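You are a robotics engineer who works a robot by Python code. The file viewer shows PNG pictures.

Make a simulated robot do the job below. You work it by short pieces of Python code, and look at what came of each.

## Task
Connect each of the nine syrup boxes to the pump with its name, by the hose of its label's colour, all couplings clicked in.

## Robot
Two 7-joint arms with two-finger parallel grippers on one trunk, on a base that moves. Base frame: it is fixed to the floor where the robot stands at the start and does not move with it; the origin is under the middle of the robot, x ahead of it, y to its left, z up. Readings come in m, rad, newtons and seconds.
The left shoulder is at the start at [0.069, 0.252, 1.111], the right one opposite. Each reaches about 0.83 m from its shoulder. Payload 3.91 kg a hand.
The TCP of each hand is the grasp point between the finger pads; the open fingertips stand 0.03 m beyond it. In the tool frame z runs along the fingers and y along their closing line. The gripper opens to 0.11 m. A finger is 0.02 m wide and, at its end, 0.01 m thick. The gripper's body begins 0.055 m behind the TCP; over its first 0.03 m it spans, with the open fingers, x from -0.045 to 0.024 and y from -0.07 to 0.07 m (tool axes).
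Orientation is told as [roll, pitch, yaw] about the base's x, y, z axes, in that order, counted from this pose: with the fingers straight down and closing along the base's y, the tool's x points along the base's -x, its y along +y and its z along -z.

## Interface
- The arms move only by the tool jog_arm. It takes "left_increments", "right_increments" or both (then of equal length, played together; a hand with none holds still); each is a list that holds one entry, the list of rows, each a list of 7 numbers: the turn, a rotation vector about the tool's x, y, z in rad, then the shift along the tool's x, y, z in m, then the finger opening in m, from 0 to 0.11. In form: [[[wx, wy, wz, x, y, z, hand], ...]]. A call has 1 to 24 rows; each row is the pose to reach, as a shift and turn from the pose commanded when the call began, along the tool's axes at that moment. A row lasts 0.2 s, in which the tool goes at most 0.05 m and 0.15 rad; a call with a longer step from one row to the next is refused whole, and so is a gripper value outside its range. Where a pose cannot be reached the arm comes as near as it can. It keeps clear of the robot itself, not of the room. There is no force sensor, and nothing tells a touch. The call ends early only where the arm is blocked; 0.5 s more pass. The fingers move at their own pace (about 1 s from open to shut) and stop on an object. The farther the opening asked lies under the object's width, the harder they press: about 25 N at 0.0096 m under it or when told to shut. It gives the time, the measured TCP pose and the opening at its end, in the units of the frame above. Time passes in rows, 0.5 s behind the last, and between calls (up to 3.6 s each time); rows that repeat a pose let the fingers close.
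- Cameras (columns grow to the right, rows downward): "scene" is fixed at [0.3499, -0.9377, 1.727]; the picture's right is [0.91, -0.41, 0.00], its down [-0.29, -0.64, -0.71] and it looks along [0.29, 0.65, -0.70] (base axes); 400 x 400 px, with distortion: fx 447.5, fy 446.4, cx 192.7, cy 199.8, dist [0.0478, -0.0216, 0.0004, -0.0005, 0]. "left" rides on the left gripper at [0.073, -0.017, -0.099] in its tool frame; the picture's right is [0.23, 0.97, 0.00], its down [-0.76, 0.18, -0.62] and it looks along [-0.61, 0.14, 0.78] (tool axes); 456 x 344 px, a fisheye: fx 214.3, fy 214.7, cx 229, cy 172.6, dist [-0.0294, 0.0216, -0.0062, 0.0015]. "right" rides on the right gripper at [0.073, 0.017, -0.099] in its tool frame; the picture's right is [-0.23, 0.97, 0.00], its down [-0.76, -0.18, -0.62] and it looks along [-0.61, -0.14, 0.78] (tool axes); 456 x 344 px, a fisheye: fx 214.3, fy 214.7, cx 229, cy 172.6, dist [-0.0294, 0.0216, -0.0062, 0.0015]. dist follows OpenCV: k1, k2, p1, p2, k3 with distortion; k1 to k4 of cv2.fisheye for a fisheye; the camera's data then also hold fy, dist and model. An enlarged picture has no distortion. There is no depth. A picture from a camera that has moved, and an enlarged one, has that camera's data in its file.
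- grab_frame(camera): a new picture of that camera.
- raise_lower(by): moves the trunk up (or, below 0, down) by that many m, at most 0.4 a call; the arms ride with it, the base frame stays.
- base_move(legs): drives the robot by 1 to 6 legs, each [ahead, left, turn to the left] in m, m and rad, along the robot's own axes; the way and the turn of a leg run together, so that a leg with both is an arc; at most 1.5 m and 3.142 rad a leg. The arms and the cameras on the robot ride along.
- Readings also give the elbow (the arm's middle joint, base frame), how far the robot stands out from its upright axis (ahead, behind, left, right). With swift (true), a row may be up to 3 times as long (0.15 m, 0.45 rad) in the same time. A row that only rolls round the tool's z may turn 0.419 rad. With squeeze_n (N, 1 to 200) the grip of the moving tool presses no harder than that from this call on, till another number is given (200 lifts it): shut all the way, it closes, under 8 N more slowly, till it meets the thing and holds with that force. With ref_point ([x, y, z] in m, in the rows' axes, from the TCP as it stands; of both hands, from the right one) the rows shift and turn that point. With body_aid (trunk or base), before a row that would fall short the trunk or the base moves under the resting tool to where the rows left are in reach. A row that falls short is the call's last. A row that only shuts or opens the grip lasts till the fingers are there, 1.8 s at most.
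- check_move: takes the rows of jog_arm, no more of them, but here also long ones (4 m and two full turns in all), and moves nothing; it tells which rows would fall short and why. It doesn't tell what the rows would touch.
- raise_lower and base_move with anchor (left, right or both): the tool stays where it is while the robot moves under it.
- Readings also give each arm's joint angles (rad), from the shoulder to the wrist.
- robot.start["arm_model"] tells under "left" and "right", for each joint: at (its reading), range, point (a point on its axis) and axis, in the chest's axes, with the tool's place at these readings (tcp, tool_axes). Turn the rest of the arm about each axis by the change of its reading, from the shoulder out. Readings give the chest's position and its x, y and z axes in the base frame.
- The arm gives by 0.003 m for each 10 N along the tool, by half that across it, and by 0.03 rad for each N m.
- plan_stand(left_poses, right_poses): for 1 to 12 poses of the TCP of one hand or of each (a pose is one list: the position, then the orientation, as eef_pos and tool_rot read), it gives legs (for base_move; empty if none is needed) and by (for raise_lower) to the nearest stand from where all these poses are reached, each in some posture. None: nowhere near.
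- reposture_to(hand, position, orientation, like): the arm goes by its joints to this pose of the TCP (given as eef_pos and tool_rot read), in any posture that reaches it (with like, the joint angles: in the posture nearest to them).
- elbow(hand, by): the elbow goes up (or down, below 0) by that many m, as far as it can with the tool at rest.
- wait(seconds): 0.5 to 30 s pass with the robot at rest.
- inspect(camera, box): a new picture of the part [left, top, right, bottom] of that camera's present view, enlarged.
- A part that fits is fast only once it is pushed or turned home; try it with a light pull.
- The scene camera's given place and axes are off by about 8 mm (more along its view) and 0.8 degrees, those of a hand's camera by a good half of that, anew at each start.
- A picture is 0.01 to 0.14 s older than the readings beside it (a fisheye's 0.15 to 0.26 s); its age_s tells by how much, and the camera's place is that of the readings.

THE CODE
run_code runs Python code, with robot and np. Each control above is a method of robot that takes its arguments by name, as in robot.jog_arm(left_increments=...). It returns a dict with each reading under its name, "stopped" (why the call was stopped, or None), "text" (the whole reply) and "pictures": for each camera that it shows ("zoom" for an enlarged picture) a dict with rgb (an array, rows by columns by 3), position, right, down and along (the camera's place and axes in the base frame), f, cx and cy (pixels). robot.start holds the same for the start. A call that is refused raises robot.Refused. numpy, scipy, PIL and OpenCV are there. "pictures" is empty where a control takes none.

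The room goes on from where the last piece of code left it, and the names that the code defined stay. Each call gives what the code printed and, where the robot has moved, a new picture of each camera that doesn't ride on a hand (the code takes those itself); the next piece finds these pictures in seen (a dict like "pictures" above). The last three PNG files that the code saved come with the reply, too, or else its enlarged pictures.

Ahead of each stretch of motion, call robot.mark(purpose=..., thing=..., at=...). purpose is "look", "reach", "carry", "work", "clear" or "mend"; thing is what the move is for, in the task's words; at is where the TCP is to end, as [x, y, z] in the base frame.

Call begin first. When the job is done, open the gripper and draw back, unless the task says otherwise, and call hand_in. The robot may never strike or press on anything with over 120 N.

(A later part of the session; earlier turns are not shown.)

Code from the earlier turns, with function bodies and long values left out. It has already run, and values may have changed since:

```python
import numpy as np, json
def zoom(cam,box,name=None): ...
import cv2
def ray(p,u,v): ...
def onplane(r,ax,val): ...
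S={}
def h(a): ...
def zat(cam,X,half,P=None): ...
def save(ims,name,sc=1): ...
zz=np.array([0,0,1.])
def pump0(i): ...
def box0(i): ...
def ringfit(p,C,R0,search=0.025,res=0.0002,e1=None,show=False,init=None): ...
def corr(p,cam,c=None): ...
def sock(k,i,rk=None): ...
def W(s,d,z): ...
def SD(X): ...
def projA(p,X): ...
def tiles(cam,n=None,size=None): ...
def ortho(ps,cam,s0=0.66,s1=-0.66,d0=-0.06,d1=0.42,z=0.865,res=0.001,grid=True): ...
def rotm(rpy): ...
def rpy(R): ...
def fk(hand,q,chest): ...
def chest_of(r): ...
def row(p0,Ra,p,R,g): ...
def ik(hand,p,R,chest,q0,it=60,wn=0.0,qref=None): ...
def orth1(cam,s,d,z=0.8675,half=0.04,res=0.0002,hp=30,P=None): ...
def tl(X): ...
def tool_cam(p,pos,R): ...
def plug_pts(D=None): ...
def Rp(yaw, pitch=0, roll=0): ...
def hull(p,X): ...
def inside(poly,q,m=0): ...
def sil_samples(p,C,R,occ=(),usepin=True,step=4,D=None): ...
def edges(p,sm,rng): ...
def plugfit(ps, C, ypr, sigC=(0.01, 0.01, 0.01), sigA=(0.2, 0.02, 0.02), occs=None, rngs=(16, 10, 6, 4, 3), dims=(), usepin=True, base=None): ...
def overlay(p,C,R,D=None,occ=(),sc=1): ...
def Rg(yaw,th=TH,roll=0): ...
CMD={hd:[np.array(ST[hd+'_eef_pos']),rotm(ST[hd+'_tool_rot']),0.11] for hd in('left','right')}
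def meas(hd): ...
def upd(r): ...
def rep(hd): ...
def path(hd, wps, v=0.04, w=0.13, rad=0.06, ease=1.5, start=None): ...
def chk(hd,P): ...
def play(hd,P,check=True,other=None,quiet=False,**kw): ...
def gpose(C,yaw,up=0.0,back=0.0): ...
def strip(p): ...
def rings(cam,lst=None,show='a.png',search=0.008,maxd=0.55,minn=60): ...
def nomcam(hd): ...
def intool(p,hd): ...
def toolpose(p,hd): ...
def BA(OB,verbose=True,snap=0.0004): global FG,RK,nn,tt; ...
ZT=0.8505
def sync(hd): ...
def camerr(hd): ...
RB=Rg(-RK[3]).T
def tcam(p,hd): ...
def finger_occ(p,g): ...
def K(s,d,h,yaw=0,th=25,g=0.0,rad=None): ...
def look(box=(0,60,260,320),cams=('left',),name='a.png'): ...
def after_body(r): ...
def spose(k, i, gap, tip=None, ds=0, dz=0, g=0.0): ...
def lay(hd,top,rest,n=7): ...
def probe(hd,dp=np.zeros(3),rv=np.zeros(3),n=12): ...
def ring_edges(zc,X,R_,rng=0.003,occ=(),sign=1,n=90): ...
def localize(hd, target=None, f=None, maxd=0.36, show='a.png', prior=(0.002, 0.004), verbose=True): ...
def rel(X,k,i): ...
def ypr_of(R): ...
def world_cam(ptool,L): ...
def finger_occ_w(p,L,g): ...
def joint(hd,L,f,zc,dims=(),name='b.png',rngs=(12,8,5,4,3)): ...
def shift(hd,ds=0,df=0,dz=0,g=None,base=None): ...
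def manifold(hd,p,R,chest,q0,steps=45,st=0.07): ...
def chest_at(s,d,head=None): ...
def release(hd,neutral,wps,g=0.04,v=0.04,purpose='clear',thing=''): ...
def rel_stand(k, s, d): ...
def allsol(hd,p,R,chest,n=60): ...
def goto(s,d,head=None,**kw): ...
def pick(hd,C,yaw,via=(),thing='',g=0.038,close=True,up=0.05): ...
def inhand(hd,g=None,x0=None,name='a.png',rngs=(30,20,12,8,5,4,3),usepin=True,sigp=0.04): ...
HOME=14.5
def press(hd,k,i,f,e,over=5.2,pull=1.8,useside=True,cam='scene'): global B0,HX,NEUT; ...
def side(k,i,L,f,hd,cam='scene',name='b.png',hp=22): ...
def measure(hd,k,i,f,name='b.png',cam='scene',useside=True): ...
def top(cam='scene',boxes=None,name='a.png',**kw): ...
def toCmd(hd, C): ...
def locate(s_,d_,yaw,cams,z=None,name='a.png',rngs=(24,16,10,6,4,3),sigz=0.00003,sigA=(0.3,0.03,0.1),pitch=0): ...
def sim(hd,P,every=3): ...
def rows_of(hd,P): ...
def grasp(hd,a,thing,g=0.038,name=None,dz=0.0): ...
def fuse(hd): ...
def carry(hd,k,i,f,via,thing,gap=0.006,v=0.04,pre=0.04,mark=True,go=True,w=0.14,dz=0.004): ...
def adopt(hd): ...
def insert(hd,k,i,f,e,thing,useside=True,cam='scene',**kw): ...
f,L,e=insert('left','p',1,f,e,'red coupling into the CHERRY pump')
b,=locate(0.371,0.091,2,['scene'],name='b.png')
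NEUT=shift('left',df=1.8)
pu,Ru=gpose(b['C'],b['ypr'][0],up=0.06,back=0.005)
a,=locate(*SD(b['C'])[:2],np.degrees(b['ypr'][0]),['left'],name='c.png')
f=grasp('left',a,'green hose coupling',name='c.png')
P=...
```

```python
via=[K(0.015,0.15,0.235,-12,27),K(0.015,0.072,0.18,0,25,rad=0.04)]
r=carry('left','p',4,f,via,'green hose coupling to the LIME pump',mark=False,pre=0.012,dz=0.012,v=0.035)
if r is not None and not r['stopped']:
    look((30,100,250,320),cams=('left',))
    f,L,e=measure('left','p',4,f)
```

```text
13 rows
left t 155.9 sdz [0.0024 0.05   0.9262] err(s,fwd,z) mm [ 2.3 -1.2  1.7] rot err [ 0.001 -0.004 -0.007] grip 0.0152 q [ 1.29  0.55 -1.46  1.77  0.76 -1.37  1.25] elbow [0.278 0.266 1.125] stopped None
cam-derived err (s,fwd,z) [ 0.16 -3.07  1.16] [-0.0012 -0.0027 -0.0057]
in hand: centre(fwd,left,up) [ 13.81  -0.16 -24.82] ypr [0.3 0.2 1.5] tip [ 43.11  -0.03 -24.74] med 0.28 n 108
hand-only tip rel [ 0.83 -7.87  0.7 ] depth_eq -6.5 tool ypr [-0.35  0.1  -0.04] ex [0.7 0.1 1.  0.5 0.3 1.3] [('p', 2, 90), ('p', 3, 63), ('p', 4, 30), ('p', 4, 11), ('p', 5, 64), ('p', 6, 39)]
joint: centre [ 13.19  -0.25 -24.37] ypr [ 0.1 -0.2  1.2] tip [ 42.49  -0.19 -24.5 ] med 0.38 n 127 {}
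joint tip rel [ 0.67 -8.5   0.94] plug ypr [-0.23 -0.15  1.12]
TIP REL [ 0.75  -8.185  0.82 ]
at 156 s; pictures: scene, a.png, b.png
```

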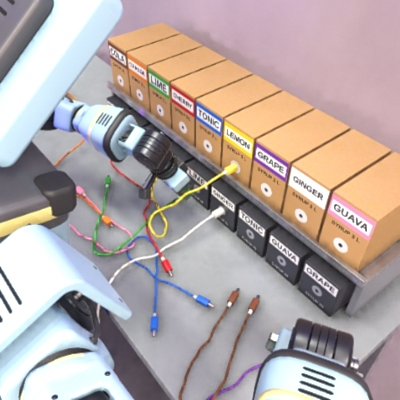

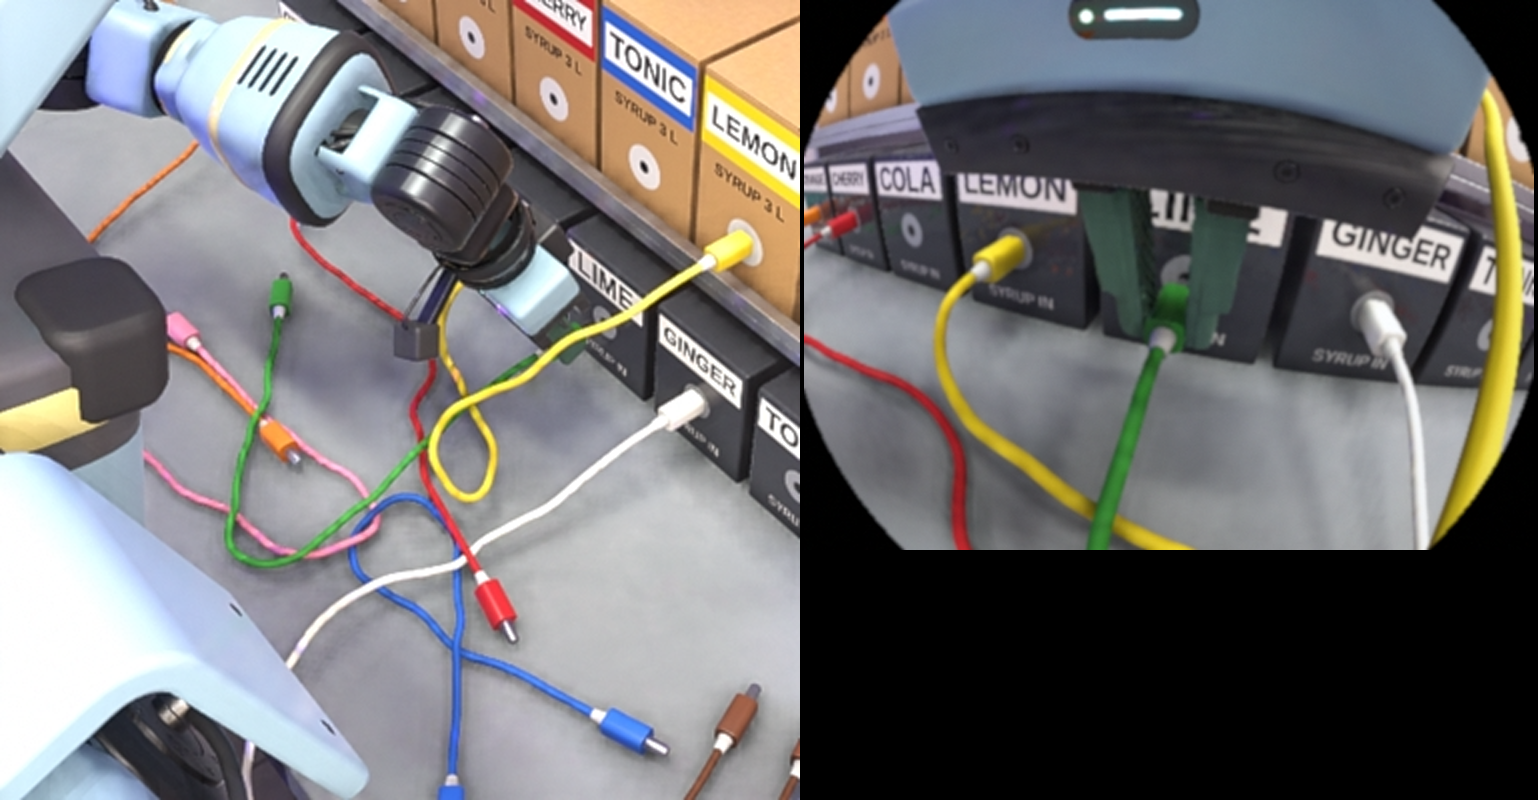

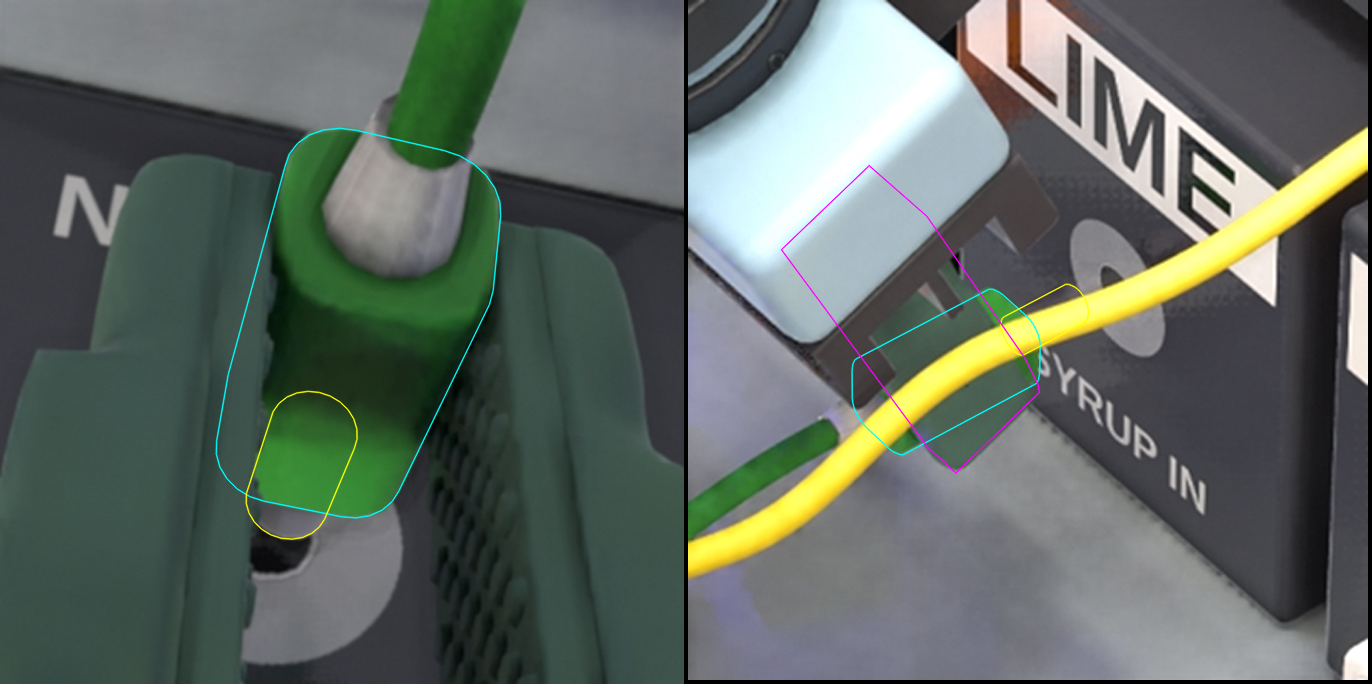

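```python
f,L,e=insert('left','p',4,f,e,'green coupling into the LIME pump',useside=False)
```

```text
in hand: centre(fwd,left,up) [ 13.67  -0.23 -24.75] ypr [0.  0.3 1.7] tip [ 42.97  -0.2  -24.58] med 0.46 n 107
hand-only tip rel [-0.21  4.18 -0.12] depth_eq 3.9 tool ypr [-0.33 -0.06 -0.1 ] ex [ 1.   0.6 -1.4 -2.8 -0.7  1.2] [('p', 2, 90), ('p', 3, 65), ('p', 4, 19), ('p', 5, 64), ('p', 6, 90)]
TIP REL [-0.21  4.18 -0.12]
left t 159.4 sdz [-0.0005  0.0271  0.9263] err(s,fwd,z) mm [ 0.1 -1.1  2.3] rot err [-0.001  0.003 -0.005] grip 0.0152 q [ 1.32  0.52 -1.46  1.67  0.79 -1.33  1.21] elbow [0.269 0.259 1.131] stopped None
in hand: centre(fwd,left,up) [ 14.41  -0.07 -25.27] ypr [0.  1.3 1. ] tip [ 43.71  -0.06 -24.63] med 0.25 n 109
hand-only tip rel [-0.1  15.79 -0.19] depth_eq 15.4 tool ypr [-0.32 -0.14 -0.04] ex [ 1.   0.2 -1.   1.6 -0.5  0.8] [('p', 2, 90), ('p', 3, 66), ('p', 4, 15), ('p', 5, 63), ('p', 6, 90), ('b', 2, 16)]
TIP REL [-0.1  15.79 -0.19]
at 159 s; pictures: scene, b.png
```

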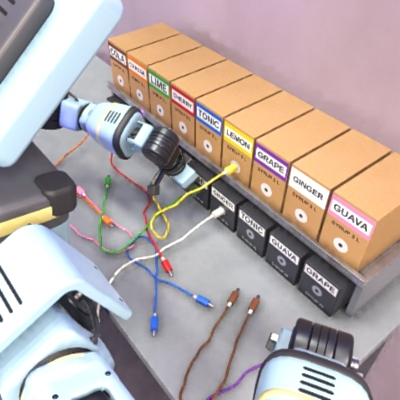

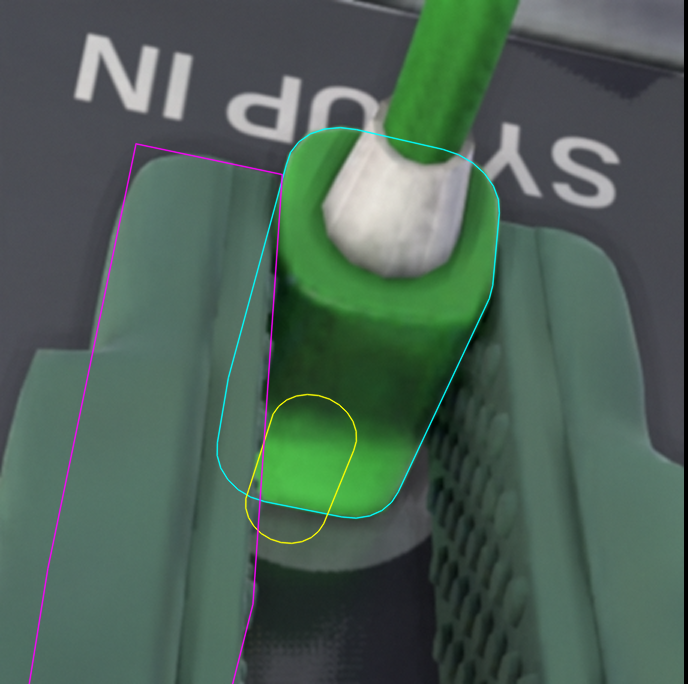

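```python
b,=locate(-0.305,0.136,20,['scene'],name='b.png')
adopt('left');NEUT=shift('left',df=1.8)
pu,Ru=gpose(b['C'],b['ypr'][0],up=0.055,back=0.005)
r=release('left',NEUT,[K(0.0,0.09,0.19,0,25,0.038),K(-0.10,0.17,0.215,8,25,0.038),K(-0.27,0.16,0.15,18,25,0.038),(pu,Ru,0.038)],g=0.038,thing='green coupling in the LIME pump, on to the brown hose')
a,=locate(*SD(b['C'])[:2],np.degrees(b['ypr'][0]),['left'],name='c.png')
top(boxes=[(30,130,160,260),(90,130,220,260),(60,210,190,340)])
```

```text
scene plug [-0.3051  0.1375  0.8585] ypr [21.8 -0.2  5.1] med 0.19 n 107
ring-localized, shift [-1.5  0.4 -0.3]
NOT MOVED left hand would fall short: row 15, 16 (row 15: the arm would meet the robot's body; short by 0.032 m and 0.035 rad; no clear posture reaches the last pose from here; it does with the base -0.071 m ahead and -0.071 to the left; it does with the tool turned by [-0.192, -0.14, -0.105] rad about the base axes; with body_aid the robot looks for a place from which the rows are in reach)
Traceback (most recent call last):
  File "code81", line 6, in <module>
    a,=locate(*SD(b['C'])[:2],np.degrees(b['ypr'][0]),['left'],name='c.png')
       ~~~~~~^^^^^^^^^^^^^^^^^^^^^^^^^^^^^^^^^^^^^^^^^^^^^^^^^^^^^^^^^^^^^^^
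  File "code53", line 15, in locate
    f=plugfit([p],X,[d2r(yaw),d2r(pitch),0],sigC=(0.015,0.015,sigz),sigA=sigA,rngs=rngs)
  File "code16", line 71, in plugfit
    s=least_squares(f,x,loss='cauchy',f_scale=1.0,x_scale=sg);x=s.x
  File "code16", line 70, in f
    return np.r_[np.concatenate(r),np.repeat(pr/3,36)]
                 ~~~~~~~~~~~~~~^^^
ValueError: need at least one array to concatenate
at 159 s; pictures: scene, b.png
```

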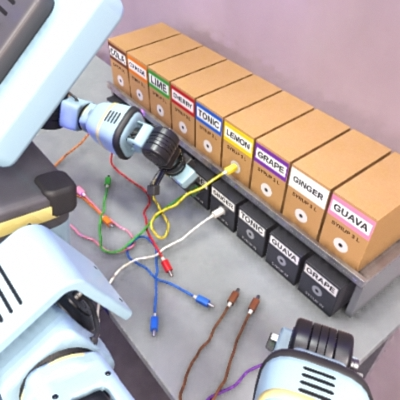

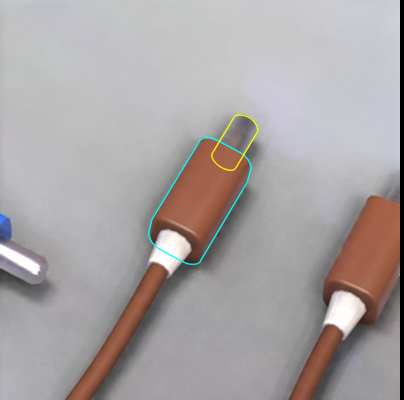

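```python
r=release('left',NEUT,[K(0.0,0.09,0.19,0,25,0.038),K(-0.12,0.165,0.21,12,25,0.038)],g=0.038,thing='green coupling in the LIME pump')
robot.mark(purpose='reach',thing='brown hose coupling',at=list(map(float,gpose(b['C'],b['ypr'][0])[0])))
r=goto(-0.23,0.55)
pu,Ru=gpose(b['C'],b['ypr'][0],up=0.055,back=0.005)
r=play('left',path('left',[(pu,Ru,0.038)],ease=2))
if r is not None:
    a,=locate(*SD(b['C'])[:2],np.degrees(b['ypr'][0]),['left'],name='c.png')
    save([S['left']['rgb'][::-1,::-1]],'a.png',2)
```

```text
left t 162.2 sdz [-0.1212  0.1643  1.0621] err(s,fwd,z) mm [-1.2  0.7  1.6] rot err [-0.002  0.005  0.002] grip 0.0377 q [ 1.64  0.22 -1.53  2.    1.09 -1.79  1.93] elbow [0.169 0.208 1.22 ] stopped None
sync left [-112.     2.9    1.4] [-0.0021  0.0044 -0.0052]
sync right [-108.3    2.5    1.2] [-0.0003 -0.0023 -0.0034]
{'stopped': None, 'robot x, y, heading': [0.2634, -0.4833, 0.241], 'chest position': [0.2544, -0.4863, 1.2553], 'chest axes': [[0.9578, 0.2353, -0.1653], [-0.2385, 0.9711, 0.0004], [0.1607, 0.039, 0.9862]], 'trunk travel left (down, up)': [-0.504, 0.01]} base sd [-0.2344  0.5455  0.    ]
left t 164.2 sdz [-0.2315  0.1633  1.0629] err(s,fwd,z) mm [ 0.5 -1.2  1. ] rot err [ 0.001 -0.001  0.001] grip 0.0377 q [ 1.64  0.22 -1.53  2.    1.09 -1.79  1.93] elbow [0.06  0.204 1.221] stopped None
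right t 164.2 sdz [-0.6663  0.2079  1.0403] err(s,fwd,z) mm [ 0.6 -1.5  0.2] rot err [ 0.001 -0.002  0.001] grip 0.1103 q [ 0.57  1.85 -0.71  2.23  1.57 -0.75  0.09] elbow [-0.81   0.543  1.328] stopped None
left t 165.9 sdz [-0.3109  0.1563  0.9376] err(s,fwd,z) mm [ 0.7 -2.5 -0.2] rot err [-0.001 -0.005 -0.005] grip 0.0377 q [ 1.48 -0.07 -1.74  1.59  0.92 -1.65  2.1 ] elbow [-0.039  0.217  1.162] stopped None
ring-localized, shift [-0.6  1.4  0.6]
left plug [-0.3052  0.1376  0.8585] ypr [22.  -0.9 -1.2] med 0.36 n 122
at 166 s; pictures: scene, c.png, a.png
```

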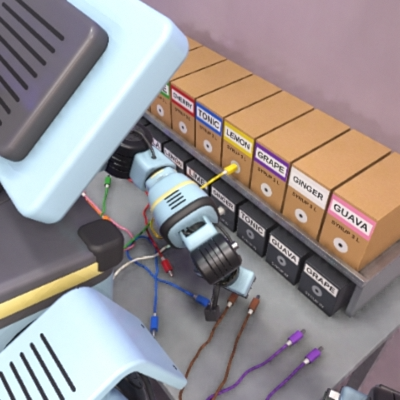

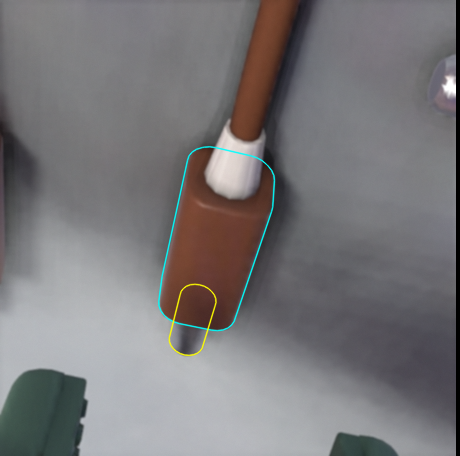

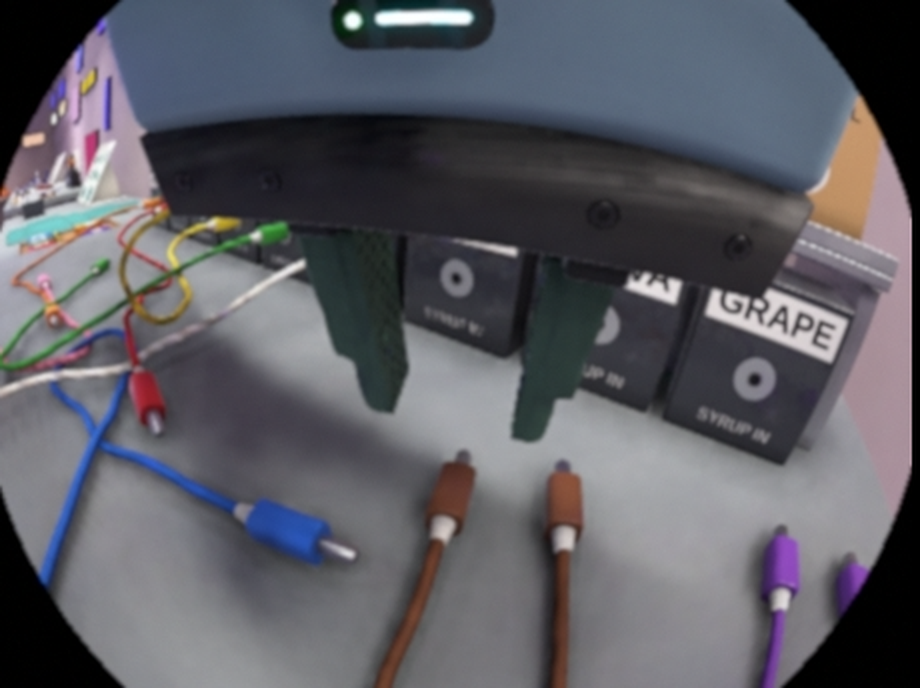

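```python
f=grasp('left',a,'brown hose coupling',name='c.png')
P=path('left',[K(-0.315,0.16,0.15,12,28),K(-0.33,0.19,0.39,-30,55)],v=0.035)
robot.mark(purpose='carry',thing='brown hose coupling, out of the purple hose, to the COLA pump',at=list(map(float,spose('p',2,0.006)[0])))
r=play('left',P)
look((130,200,330,400),cams=('right',))
```

```text
left t 167.8 sdz [-0.3095  0.148   0.8844] err(s,fwd,z) mm [0.4 1.1 1.6] rot err [ 0.001 -0.006  0.005] grip 0.015 q [ 1.4  -0.09 -1.82  1.48  0.86 -1.54  2.09] elbow [-0.044  0.229  1.135] stopped None
in hand: centre(fwd,left,up) [ 12.24  -0.1  -25.07] ypr [ 0.2 -0.3  1.4] tip [ 41.53  -0.01 -25.23] med 0.41 n 112
left t 170.6 sdz [-0.3305  0.1884  1.2418] err(s,fwd,z) mm [-0.5  1.6  1.3] rot err [-0.    -0.001 -0.001] grip 0.015 q [ 1.99  0.14 -1.43  2.15  0.92 -1.52  1.53] elbow [0.034 0.214 1.34 ] stopped None
at 171 s; pictures: scene, c.png, a.png
```

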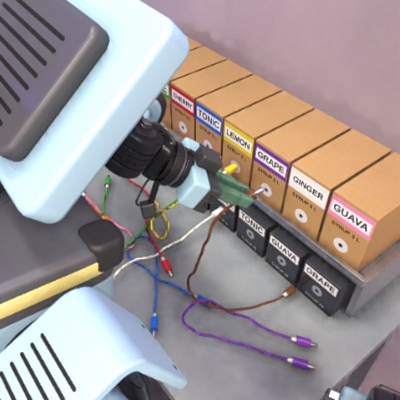

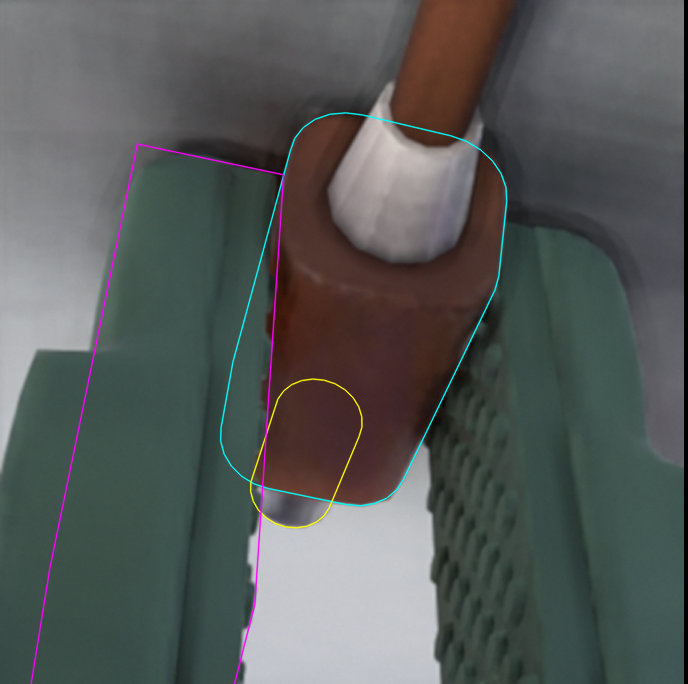

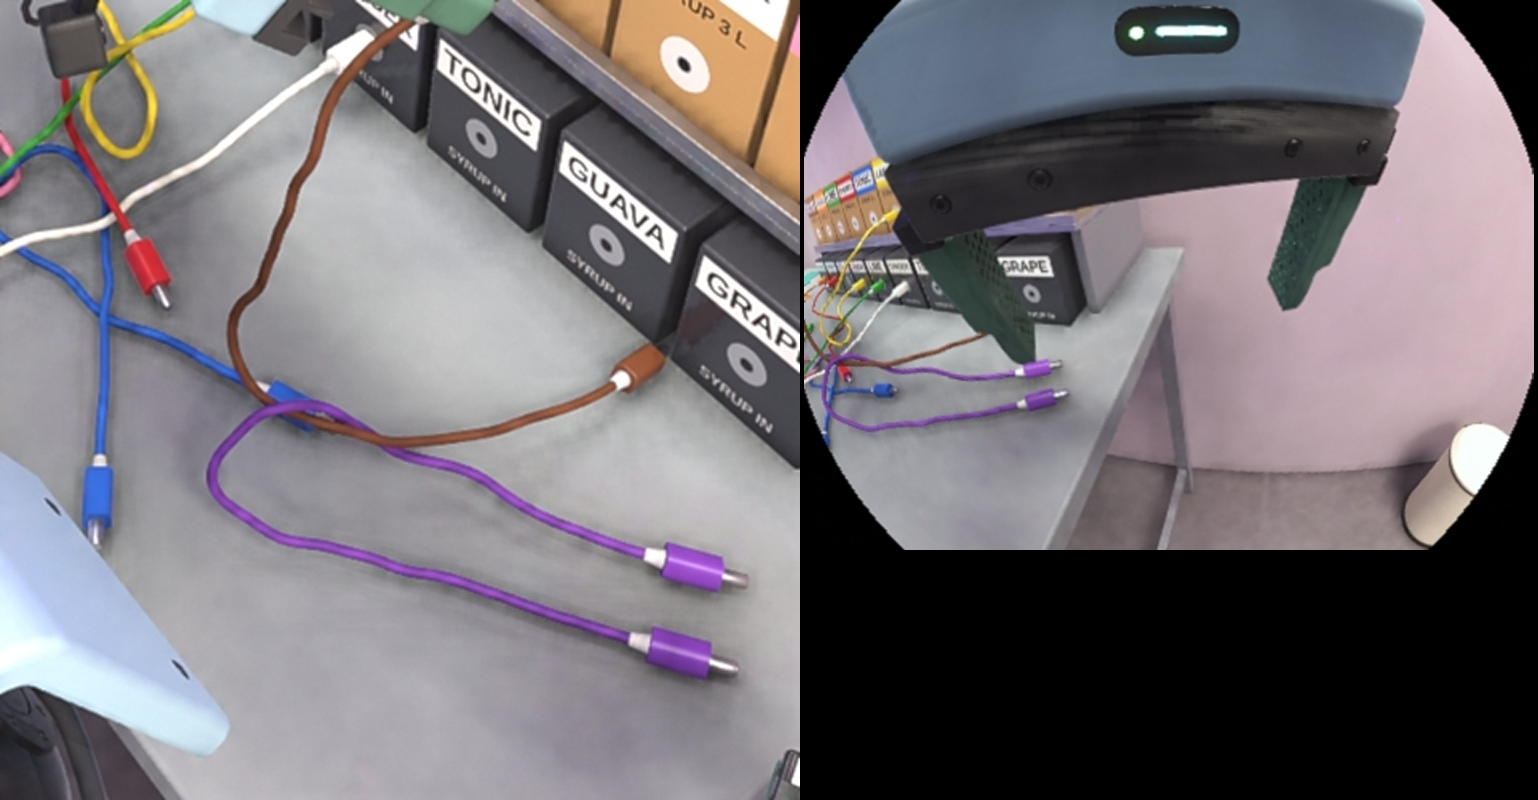

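```python
for k in [(-0.32,0.245,0.575,-68,86),(-0.33,0.23,0.56,-65,82)]:
    P=path('left',[K(*k)],v=0.025,w=0.1);t=chk('left',P);print(t[:200])
    if 'every' in t: break
r=play('left',P)
look((130,200,330,400),cams=('right',))
```

```text
every row is in reach
left t 173.4 sdz [-0.3201  0.2432  1.4264] err(s,fwd,z) mm [-0.1  1.8  0.9] rot err [-0.003  0.002  0.   ] grip 0.015 q [ 1.98  0.45 -1.1   2.25  0.92 -0.82  1.12] elbow [0.137 0.232 1.339] stopped None
at 174 s; pictures: scene, a.png
```

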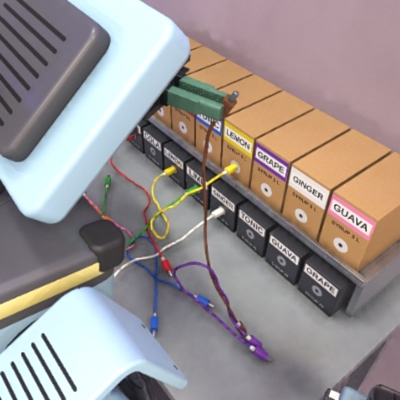

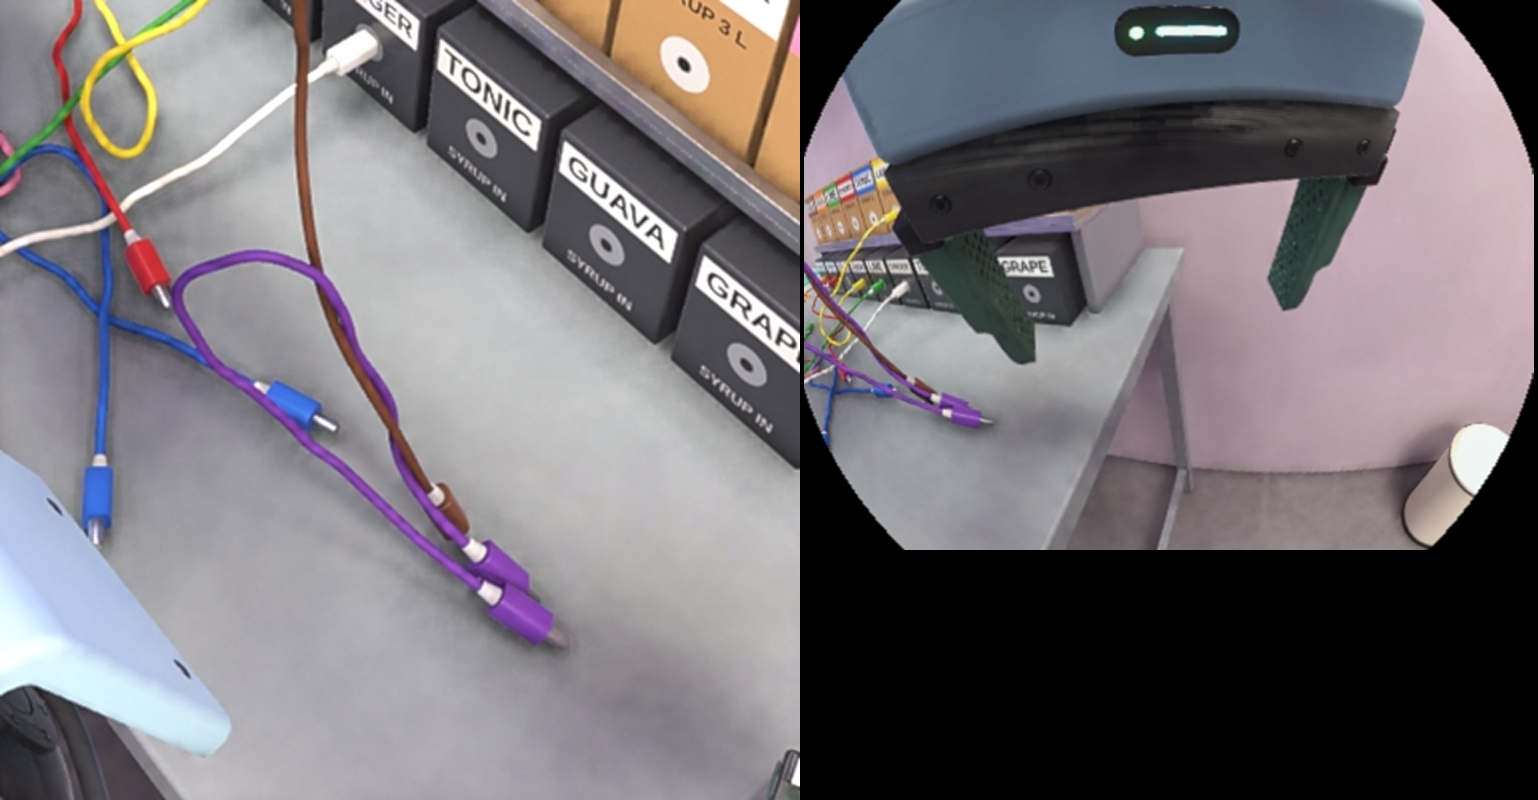

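```python
a=zoom('scene',[170,250,240,320]);b=zoom('scene',[205,300,275,370])
S['right']=robot.grab_frame(camera='right')['pictures']['right'];c=zoom('right',[335,65,456,186])
save([a,b,c['rgb'][::-1,::-1]],'a.png',1.4)
S['left']=robot.grab_frame(camera='left')['pictures']['left'];save([S['left']['rgb'][::-1,::-1]],'b.png',1.5)
```

```text
at 174 s; pictures: a.png, b.png
```

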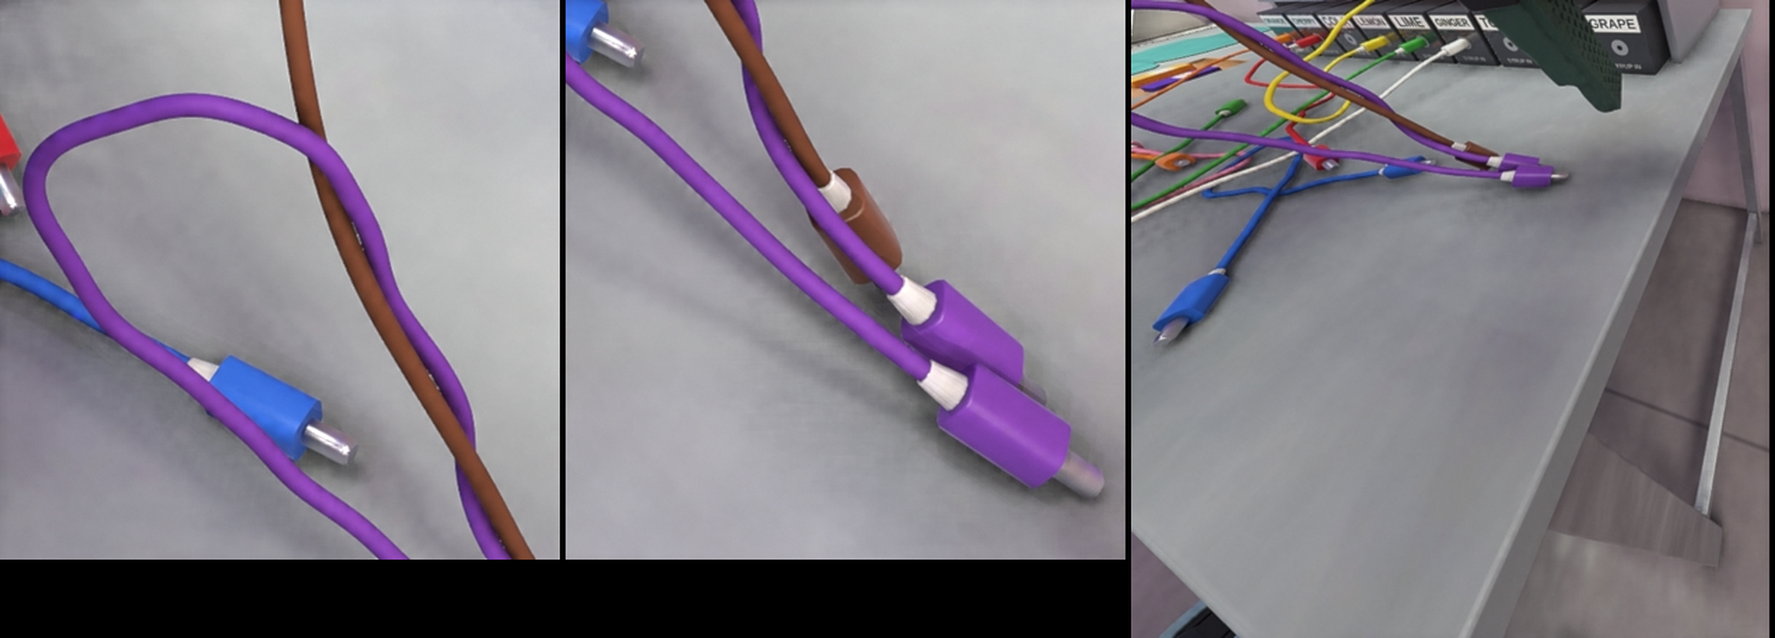

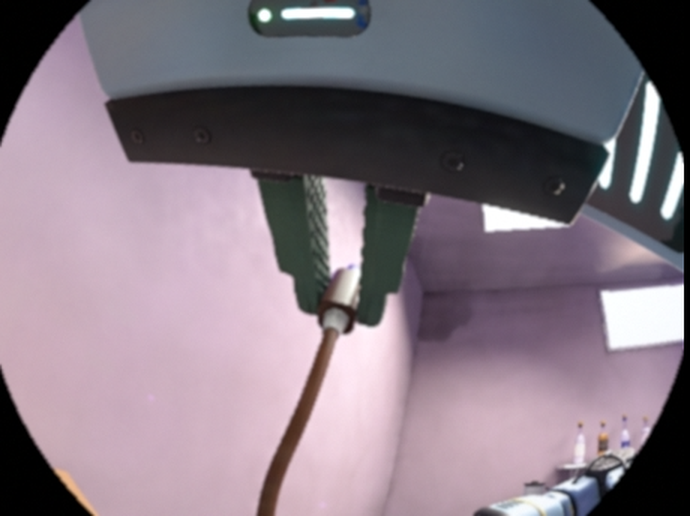

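```python
for k in [(-0.335,0.21,0.665,-68,92),(-0.33,0.20,0.65,-65,90)]:
    P=path('left',[K(*k)],v=0.02,w=0.1);t=chk('left',P);print(t[:200])
    if 'every' in t: break
r=play('left',P)
look((130,200,330,400),cams=('right',))
```

```text
every row is in reach
left t 176.0 sdz [-0.3339  0.2103  1.5164] err(s,fwd,z) mm [ 1.1 -0.3  0.9] rot err [ 0.001 -0.001 -0.004] grip 0.015 q [ 2.08  0.38 -1.06  1.98  1.05 -0.71  0.96] elbow [0.115 0.238 1.37 ] stopped None
at 178 s; pictures: scene, a.png
```

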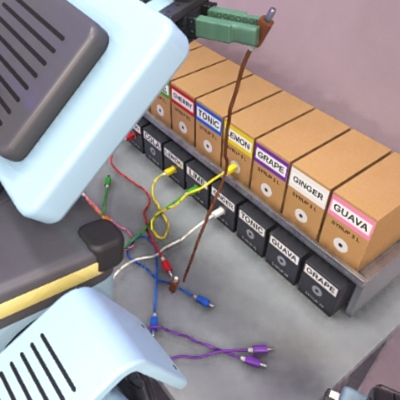

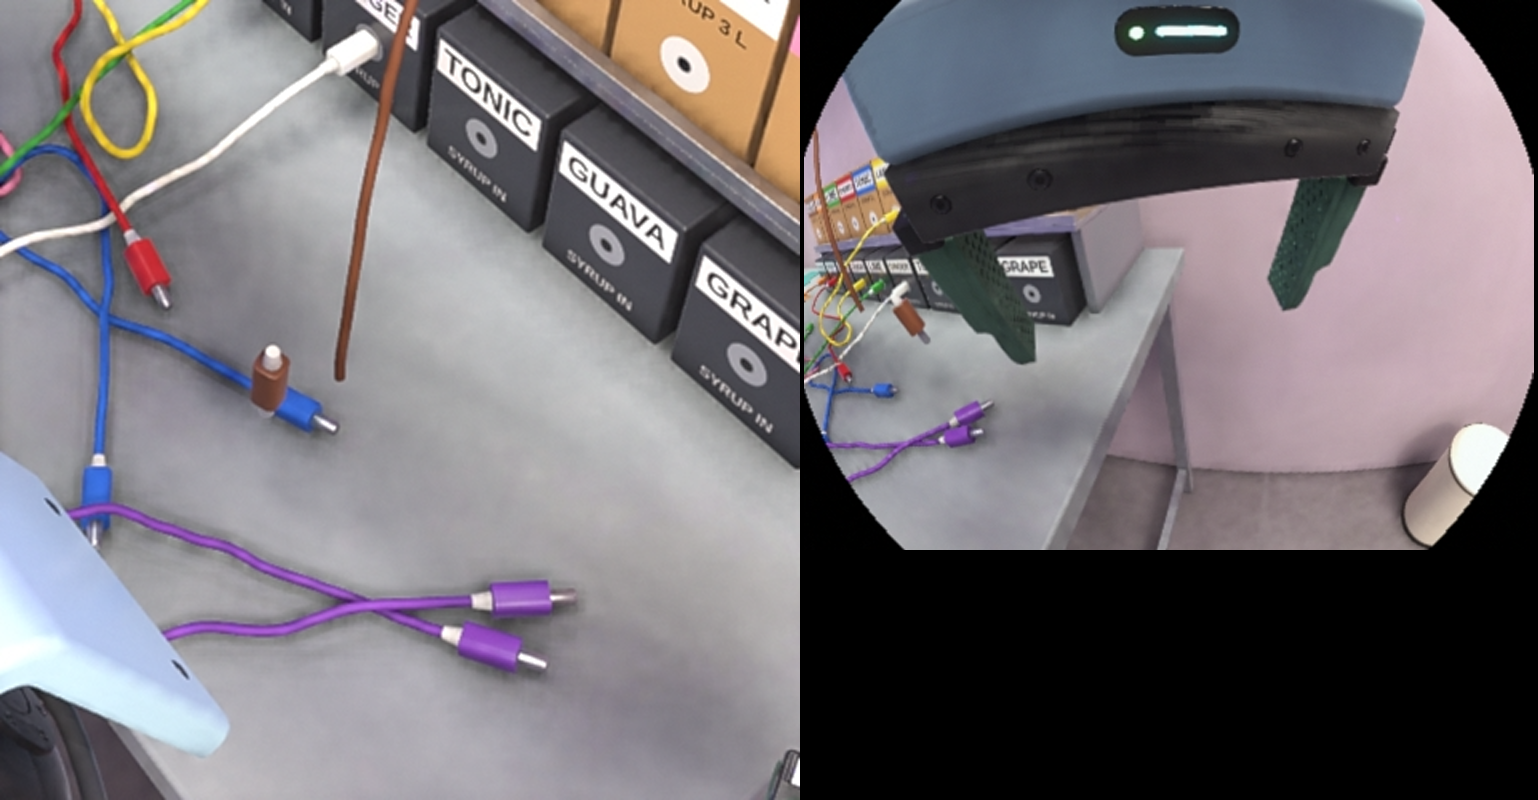

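```python
via=[K(-0.31,0.225,0.585,-68,86,rad=0.03),K(-0.21,0.22,0.51,-62,72),K(-0.07,0.17,0.41,-45,52),K(0.09,0.17,0.28,-28,34),K(0.20,0.16,0.15,-10,26)]
r=carry('left','p',2,f,via,'brown hose coupling to the COLA pump',mark=False,v=0.046)
if r is not None and not r['stopped']:
    look((70,130,300,360),cams=('left',))
    f,L,e=measure('left','p',2,f,useside=False)
```

```text
23 rows
left t 187.0 sdz [0.2107 0.0472 0.9241] err(s,fwd,z) mm [-1.   0.3 -0.9] rot err [-0.003 -0.002 -0.001] grip 0.015 q [ 1.48  1.21 -1.7   1.67  1.17 -0.84  0.63] elbow [0.317 0.393 1.211] stopped None
cam-derived err (s,fwd,z) [-1.95  0.21 -1.31] [-0.0025 -0.0025  0.0017]
in hand: centre(fwd,left,up) [ 11.89  -0.1  -24.84] ypr [0.1 0.1 1.2] tip [ 41.19  -0.06 -24.8 ] med 0.31 n 113
hand-only tip rel [-1.3  -6.81 -0.63] depth_eq -8.0 tool ypr [-0.    0.12 -0.15] ex [ 1.1 -0.  -0.6 -0.1 -1.5  1.1] [('p', 0, 62), ('p', 1, 64), ('p', 2, 28), ('p', 2, 18), ('p', 3, 62), ('p', 4, 59)]
TIP REL [-1.3  -6.81 -0.63]
at 187 s; pictures: scene, a.png, b.png
```

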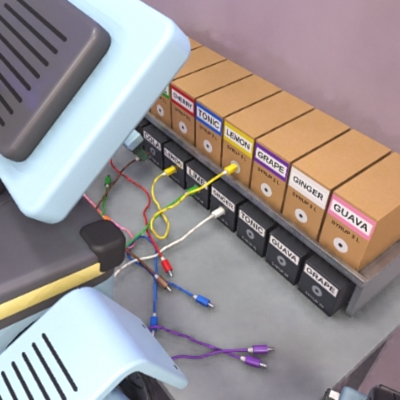

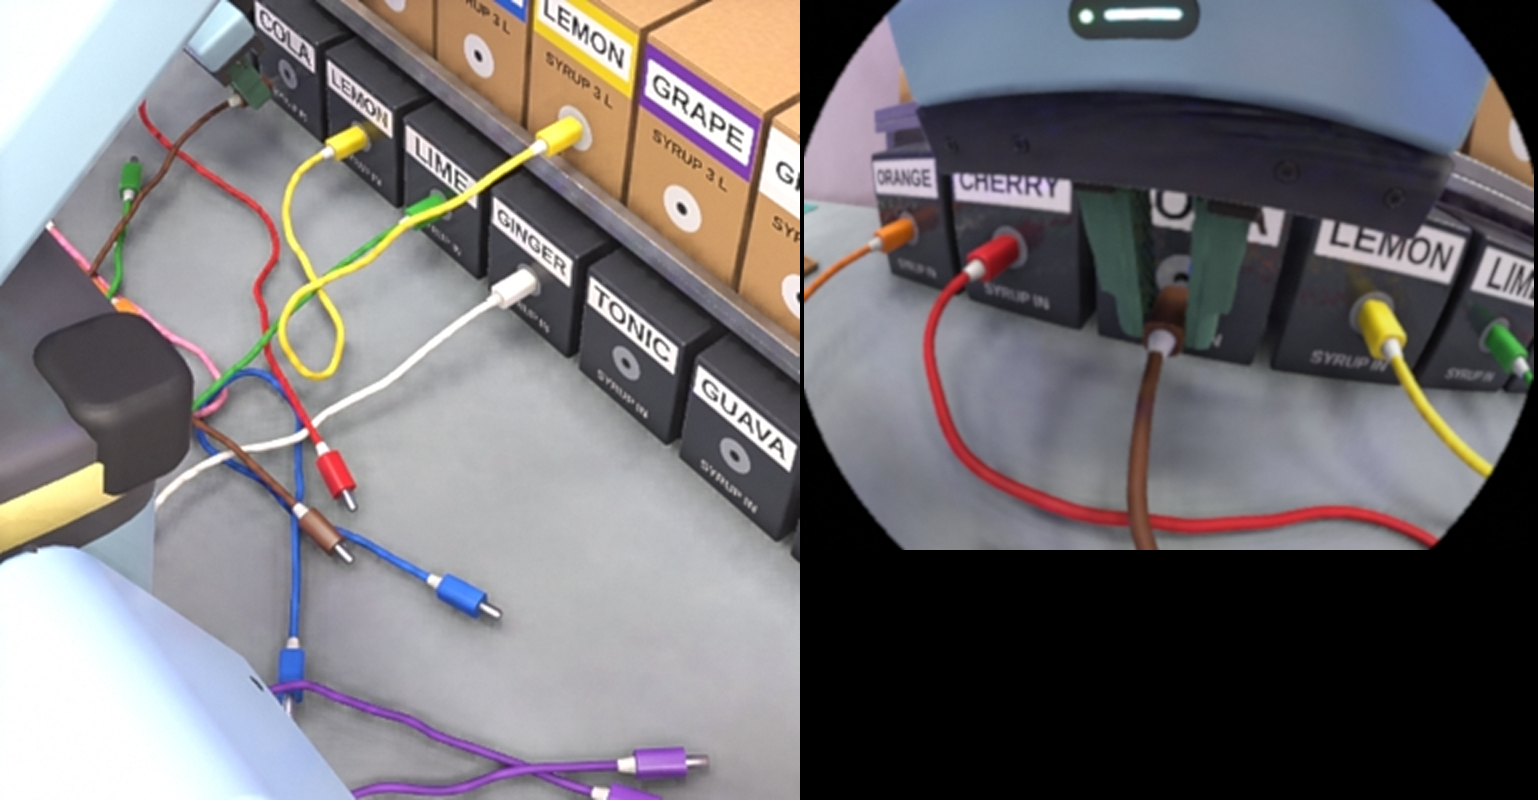

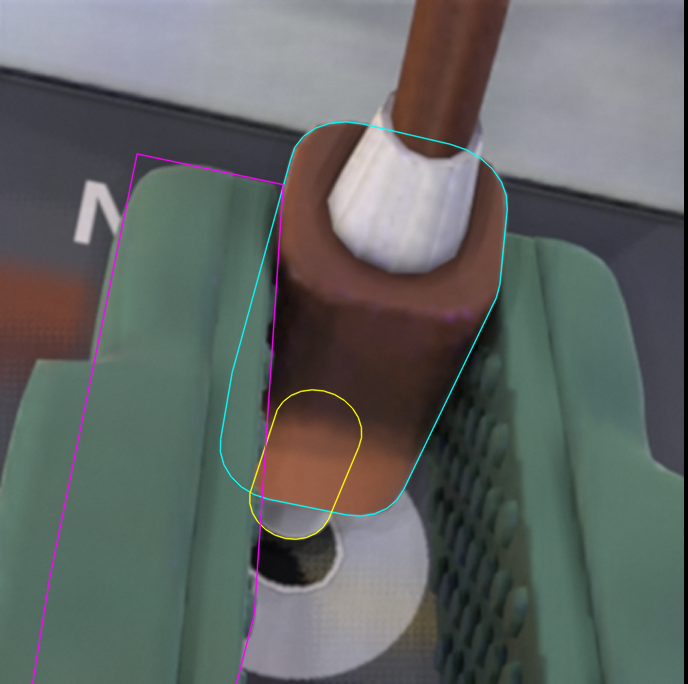

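```python
f,L,e=insert('left','p',2,f,e,'brown coupling into the COLA pump',useside=False)
a=zoom('scene',[80,150,146,216]);b=zoom('scene',[130,245,196,311]);save([a,b],'a.png',1.6)
```

```text
in hand: centre(fwd,left,up) [ 10.26  -0.49 -23.71] ypr [ 0.1 -1.2  1.3] tip [ 39.56  -0.45 -24.34] med 0.38 n 112
hand-only tip rel [-0.3   2.22  0.32] depth_eq 2.8 tool ypr [-0.11 -0.42 -0.15] ex [-0.1 -0.7 -1.4 -0.6 -1.2  1.3] [('p', 0, 62), ('p', 1, 64), ('p', 2, 18), ('p', 3, 62), ('p', 4, 60)]
TIP REL [-0.3   2.22  0.32]
CHECK: entry doubtful
at 189 s; pictures: scene, b.png, a.png
```

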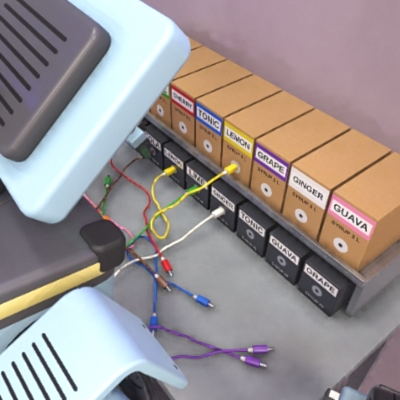

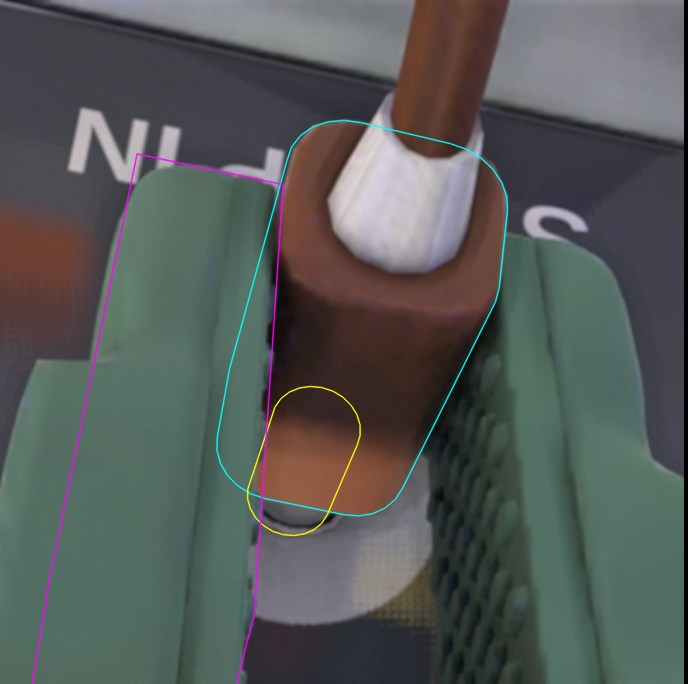

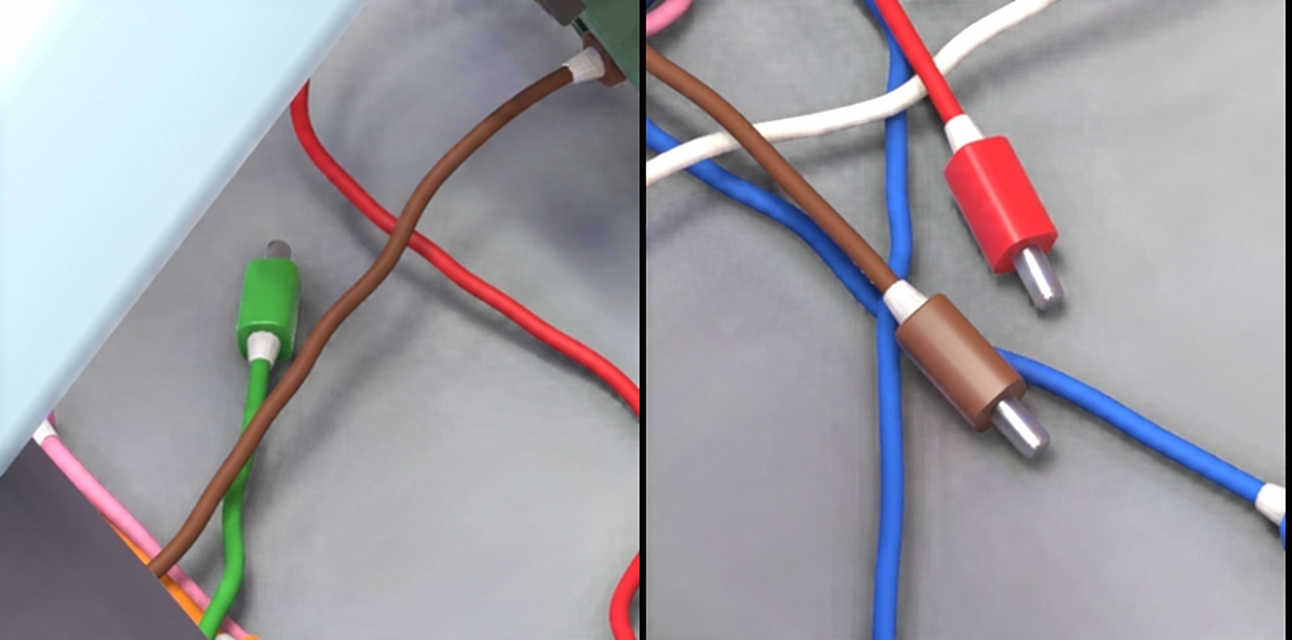

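```python
f,L,e=press('left','p',2,f,np.array([-0.1,3.7,0.0]),useside=False)
```

```text
left t 190.5 sdz [0.2122 0.0249 0.9252] err(s,fwd,z) mm [-0.8  0.9 -0.7] rot err [-0.005  0.007  0.001] grip 0.015 q [ 1.48  1.15 -1.68  1.57  1.22 -0.85  0.57] elbow [0.31  0.379 1.203] stopped None
in hand: centre(fwd,left,up) [ 11.94  -0.1  -24.91] ypr [-0.   0.4  1. ] tip [ 41.24  -0.11 -24.71] med 0.23 n 113
hand-only tip rel [ 0.08 15.23 -0.16] depth_eq 14.9 tool ypr [-0.01 -0.46 -0.09] ex [ 0.6 -1.   0.1  1.5  0.2  0.3] [('p', 0, 63), ('p', 1, 66), ('p', 2, 15), ('p', 3, 62), ('p', 4, 58), ('b', 0, 18)]
TIP REL [ 0.08 15.23 -0.16]
at 191 s; pictures: scene, b.png
```

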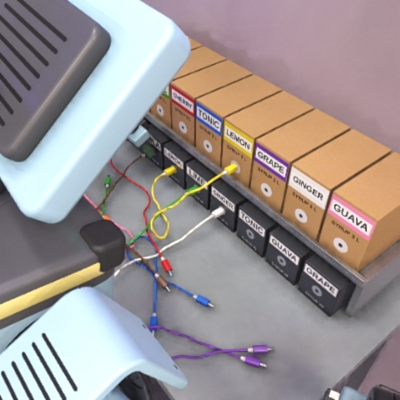

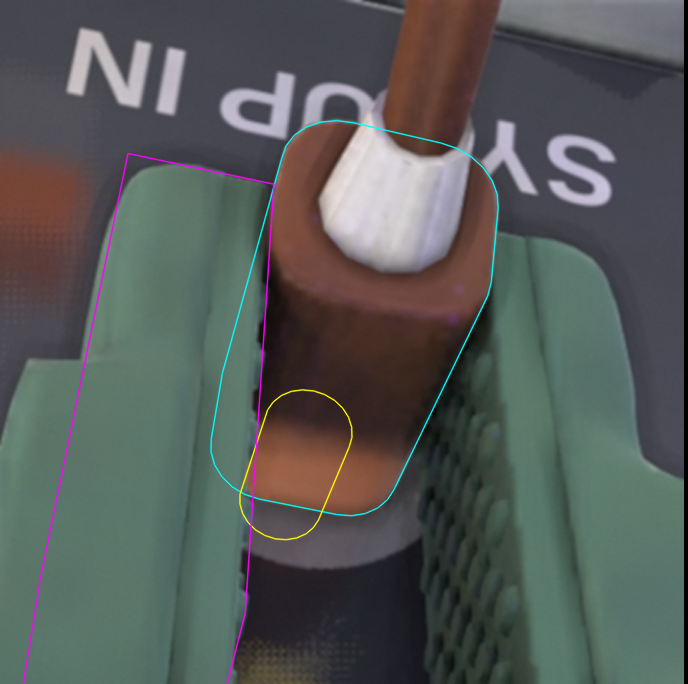

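```python
X=onplane(ray(corr(a,'scene'),268/1.6,303/1.6),2,ZT+0.008);print(SD(X))
b,=locate(*SD(X)[:2],45,['scene'],name='b.png')
adopt('left');NEUT=shift('left',df=1.8)
pu,Ru=gpose(b['C'],b['ypr'][0],up=0.06,back=0.005)
r=release('left',NEUT,[K(0.215,0.11,0.125,22,25,0.032),(pu,Ru,0.03)],g=0.036,thing='brown coupling in the COLA pump, on to the green hose')
a,=locate(*SD(b['C'])[:2],np.degrees(b['ypr'][0]),['left'],name='c.png')
def ghost(hd,C,yaw,g,name='a.png',dz=0,pitch=0,hp=60):
    # show where the finger ends would come down
    F=fuse(hd);p=world_cam(tcam(zat(hd,C,hp,P=corr(S[hd],hd)),hd),F);pt,R=gpose(C+dz*zz,yaw);im=cv2.resize(p['rgb'],None,fx=1.7,fy=1.7,interpolation=cv2.INTER_CUBIC)
    for sy in(-1,1):
        X=pt+np.array([[x,sy*(g/2+t),z] for x,z in((0.01,0.03),(-0.01,0.03),(0.01,0.018)) for t in(0,0.011)])@R.T
        v,uv=hull(p,X);cv2.polylines(im,[((uv[v]+.5)*1.7*16).astype(np.int32)],True,(255,0,255),1,cv2.LINE_AA,4)
    save([im[::-1,::-1]],name)
ghost('left',a['C'],a['ypr'][0],0.03)
```

```text
[0.2207 0.1568 0.8585]
scene plug [0.2183 0.1581 0.8585] ypr [54.  -1.4  4.2] med 0.28 n 75
ring-localized, shift [-0.4 -0.5 -1. ]
left t 193.6 sdz [0.2041 0.1676 0.9453] err(s,fwd,z) mm [-0.   0.8  2.5] rot err [-0.001 -0.004 -0.003] grip 0.0309 q [ 1.41  1.33 -1.66  2.11  0.85 -1.38  1.88] elbow [0.336 0.434 1.215] stopped None
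ring-localized, shift [-0.7  0.8  0.2]
left plug [0.2187 0.1579 0.8585] ypr [54.1 -1.4  3. ] med 0.29 n 121
at 194 s; pictures: scene, b.png, c.png, a.png
```

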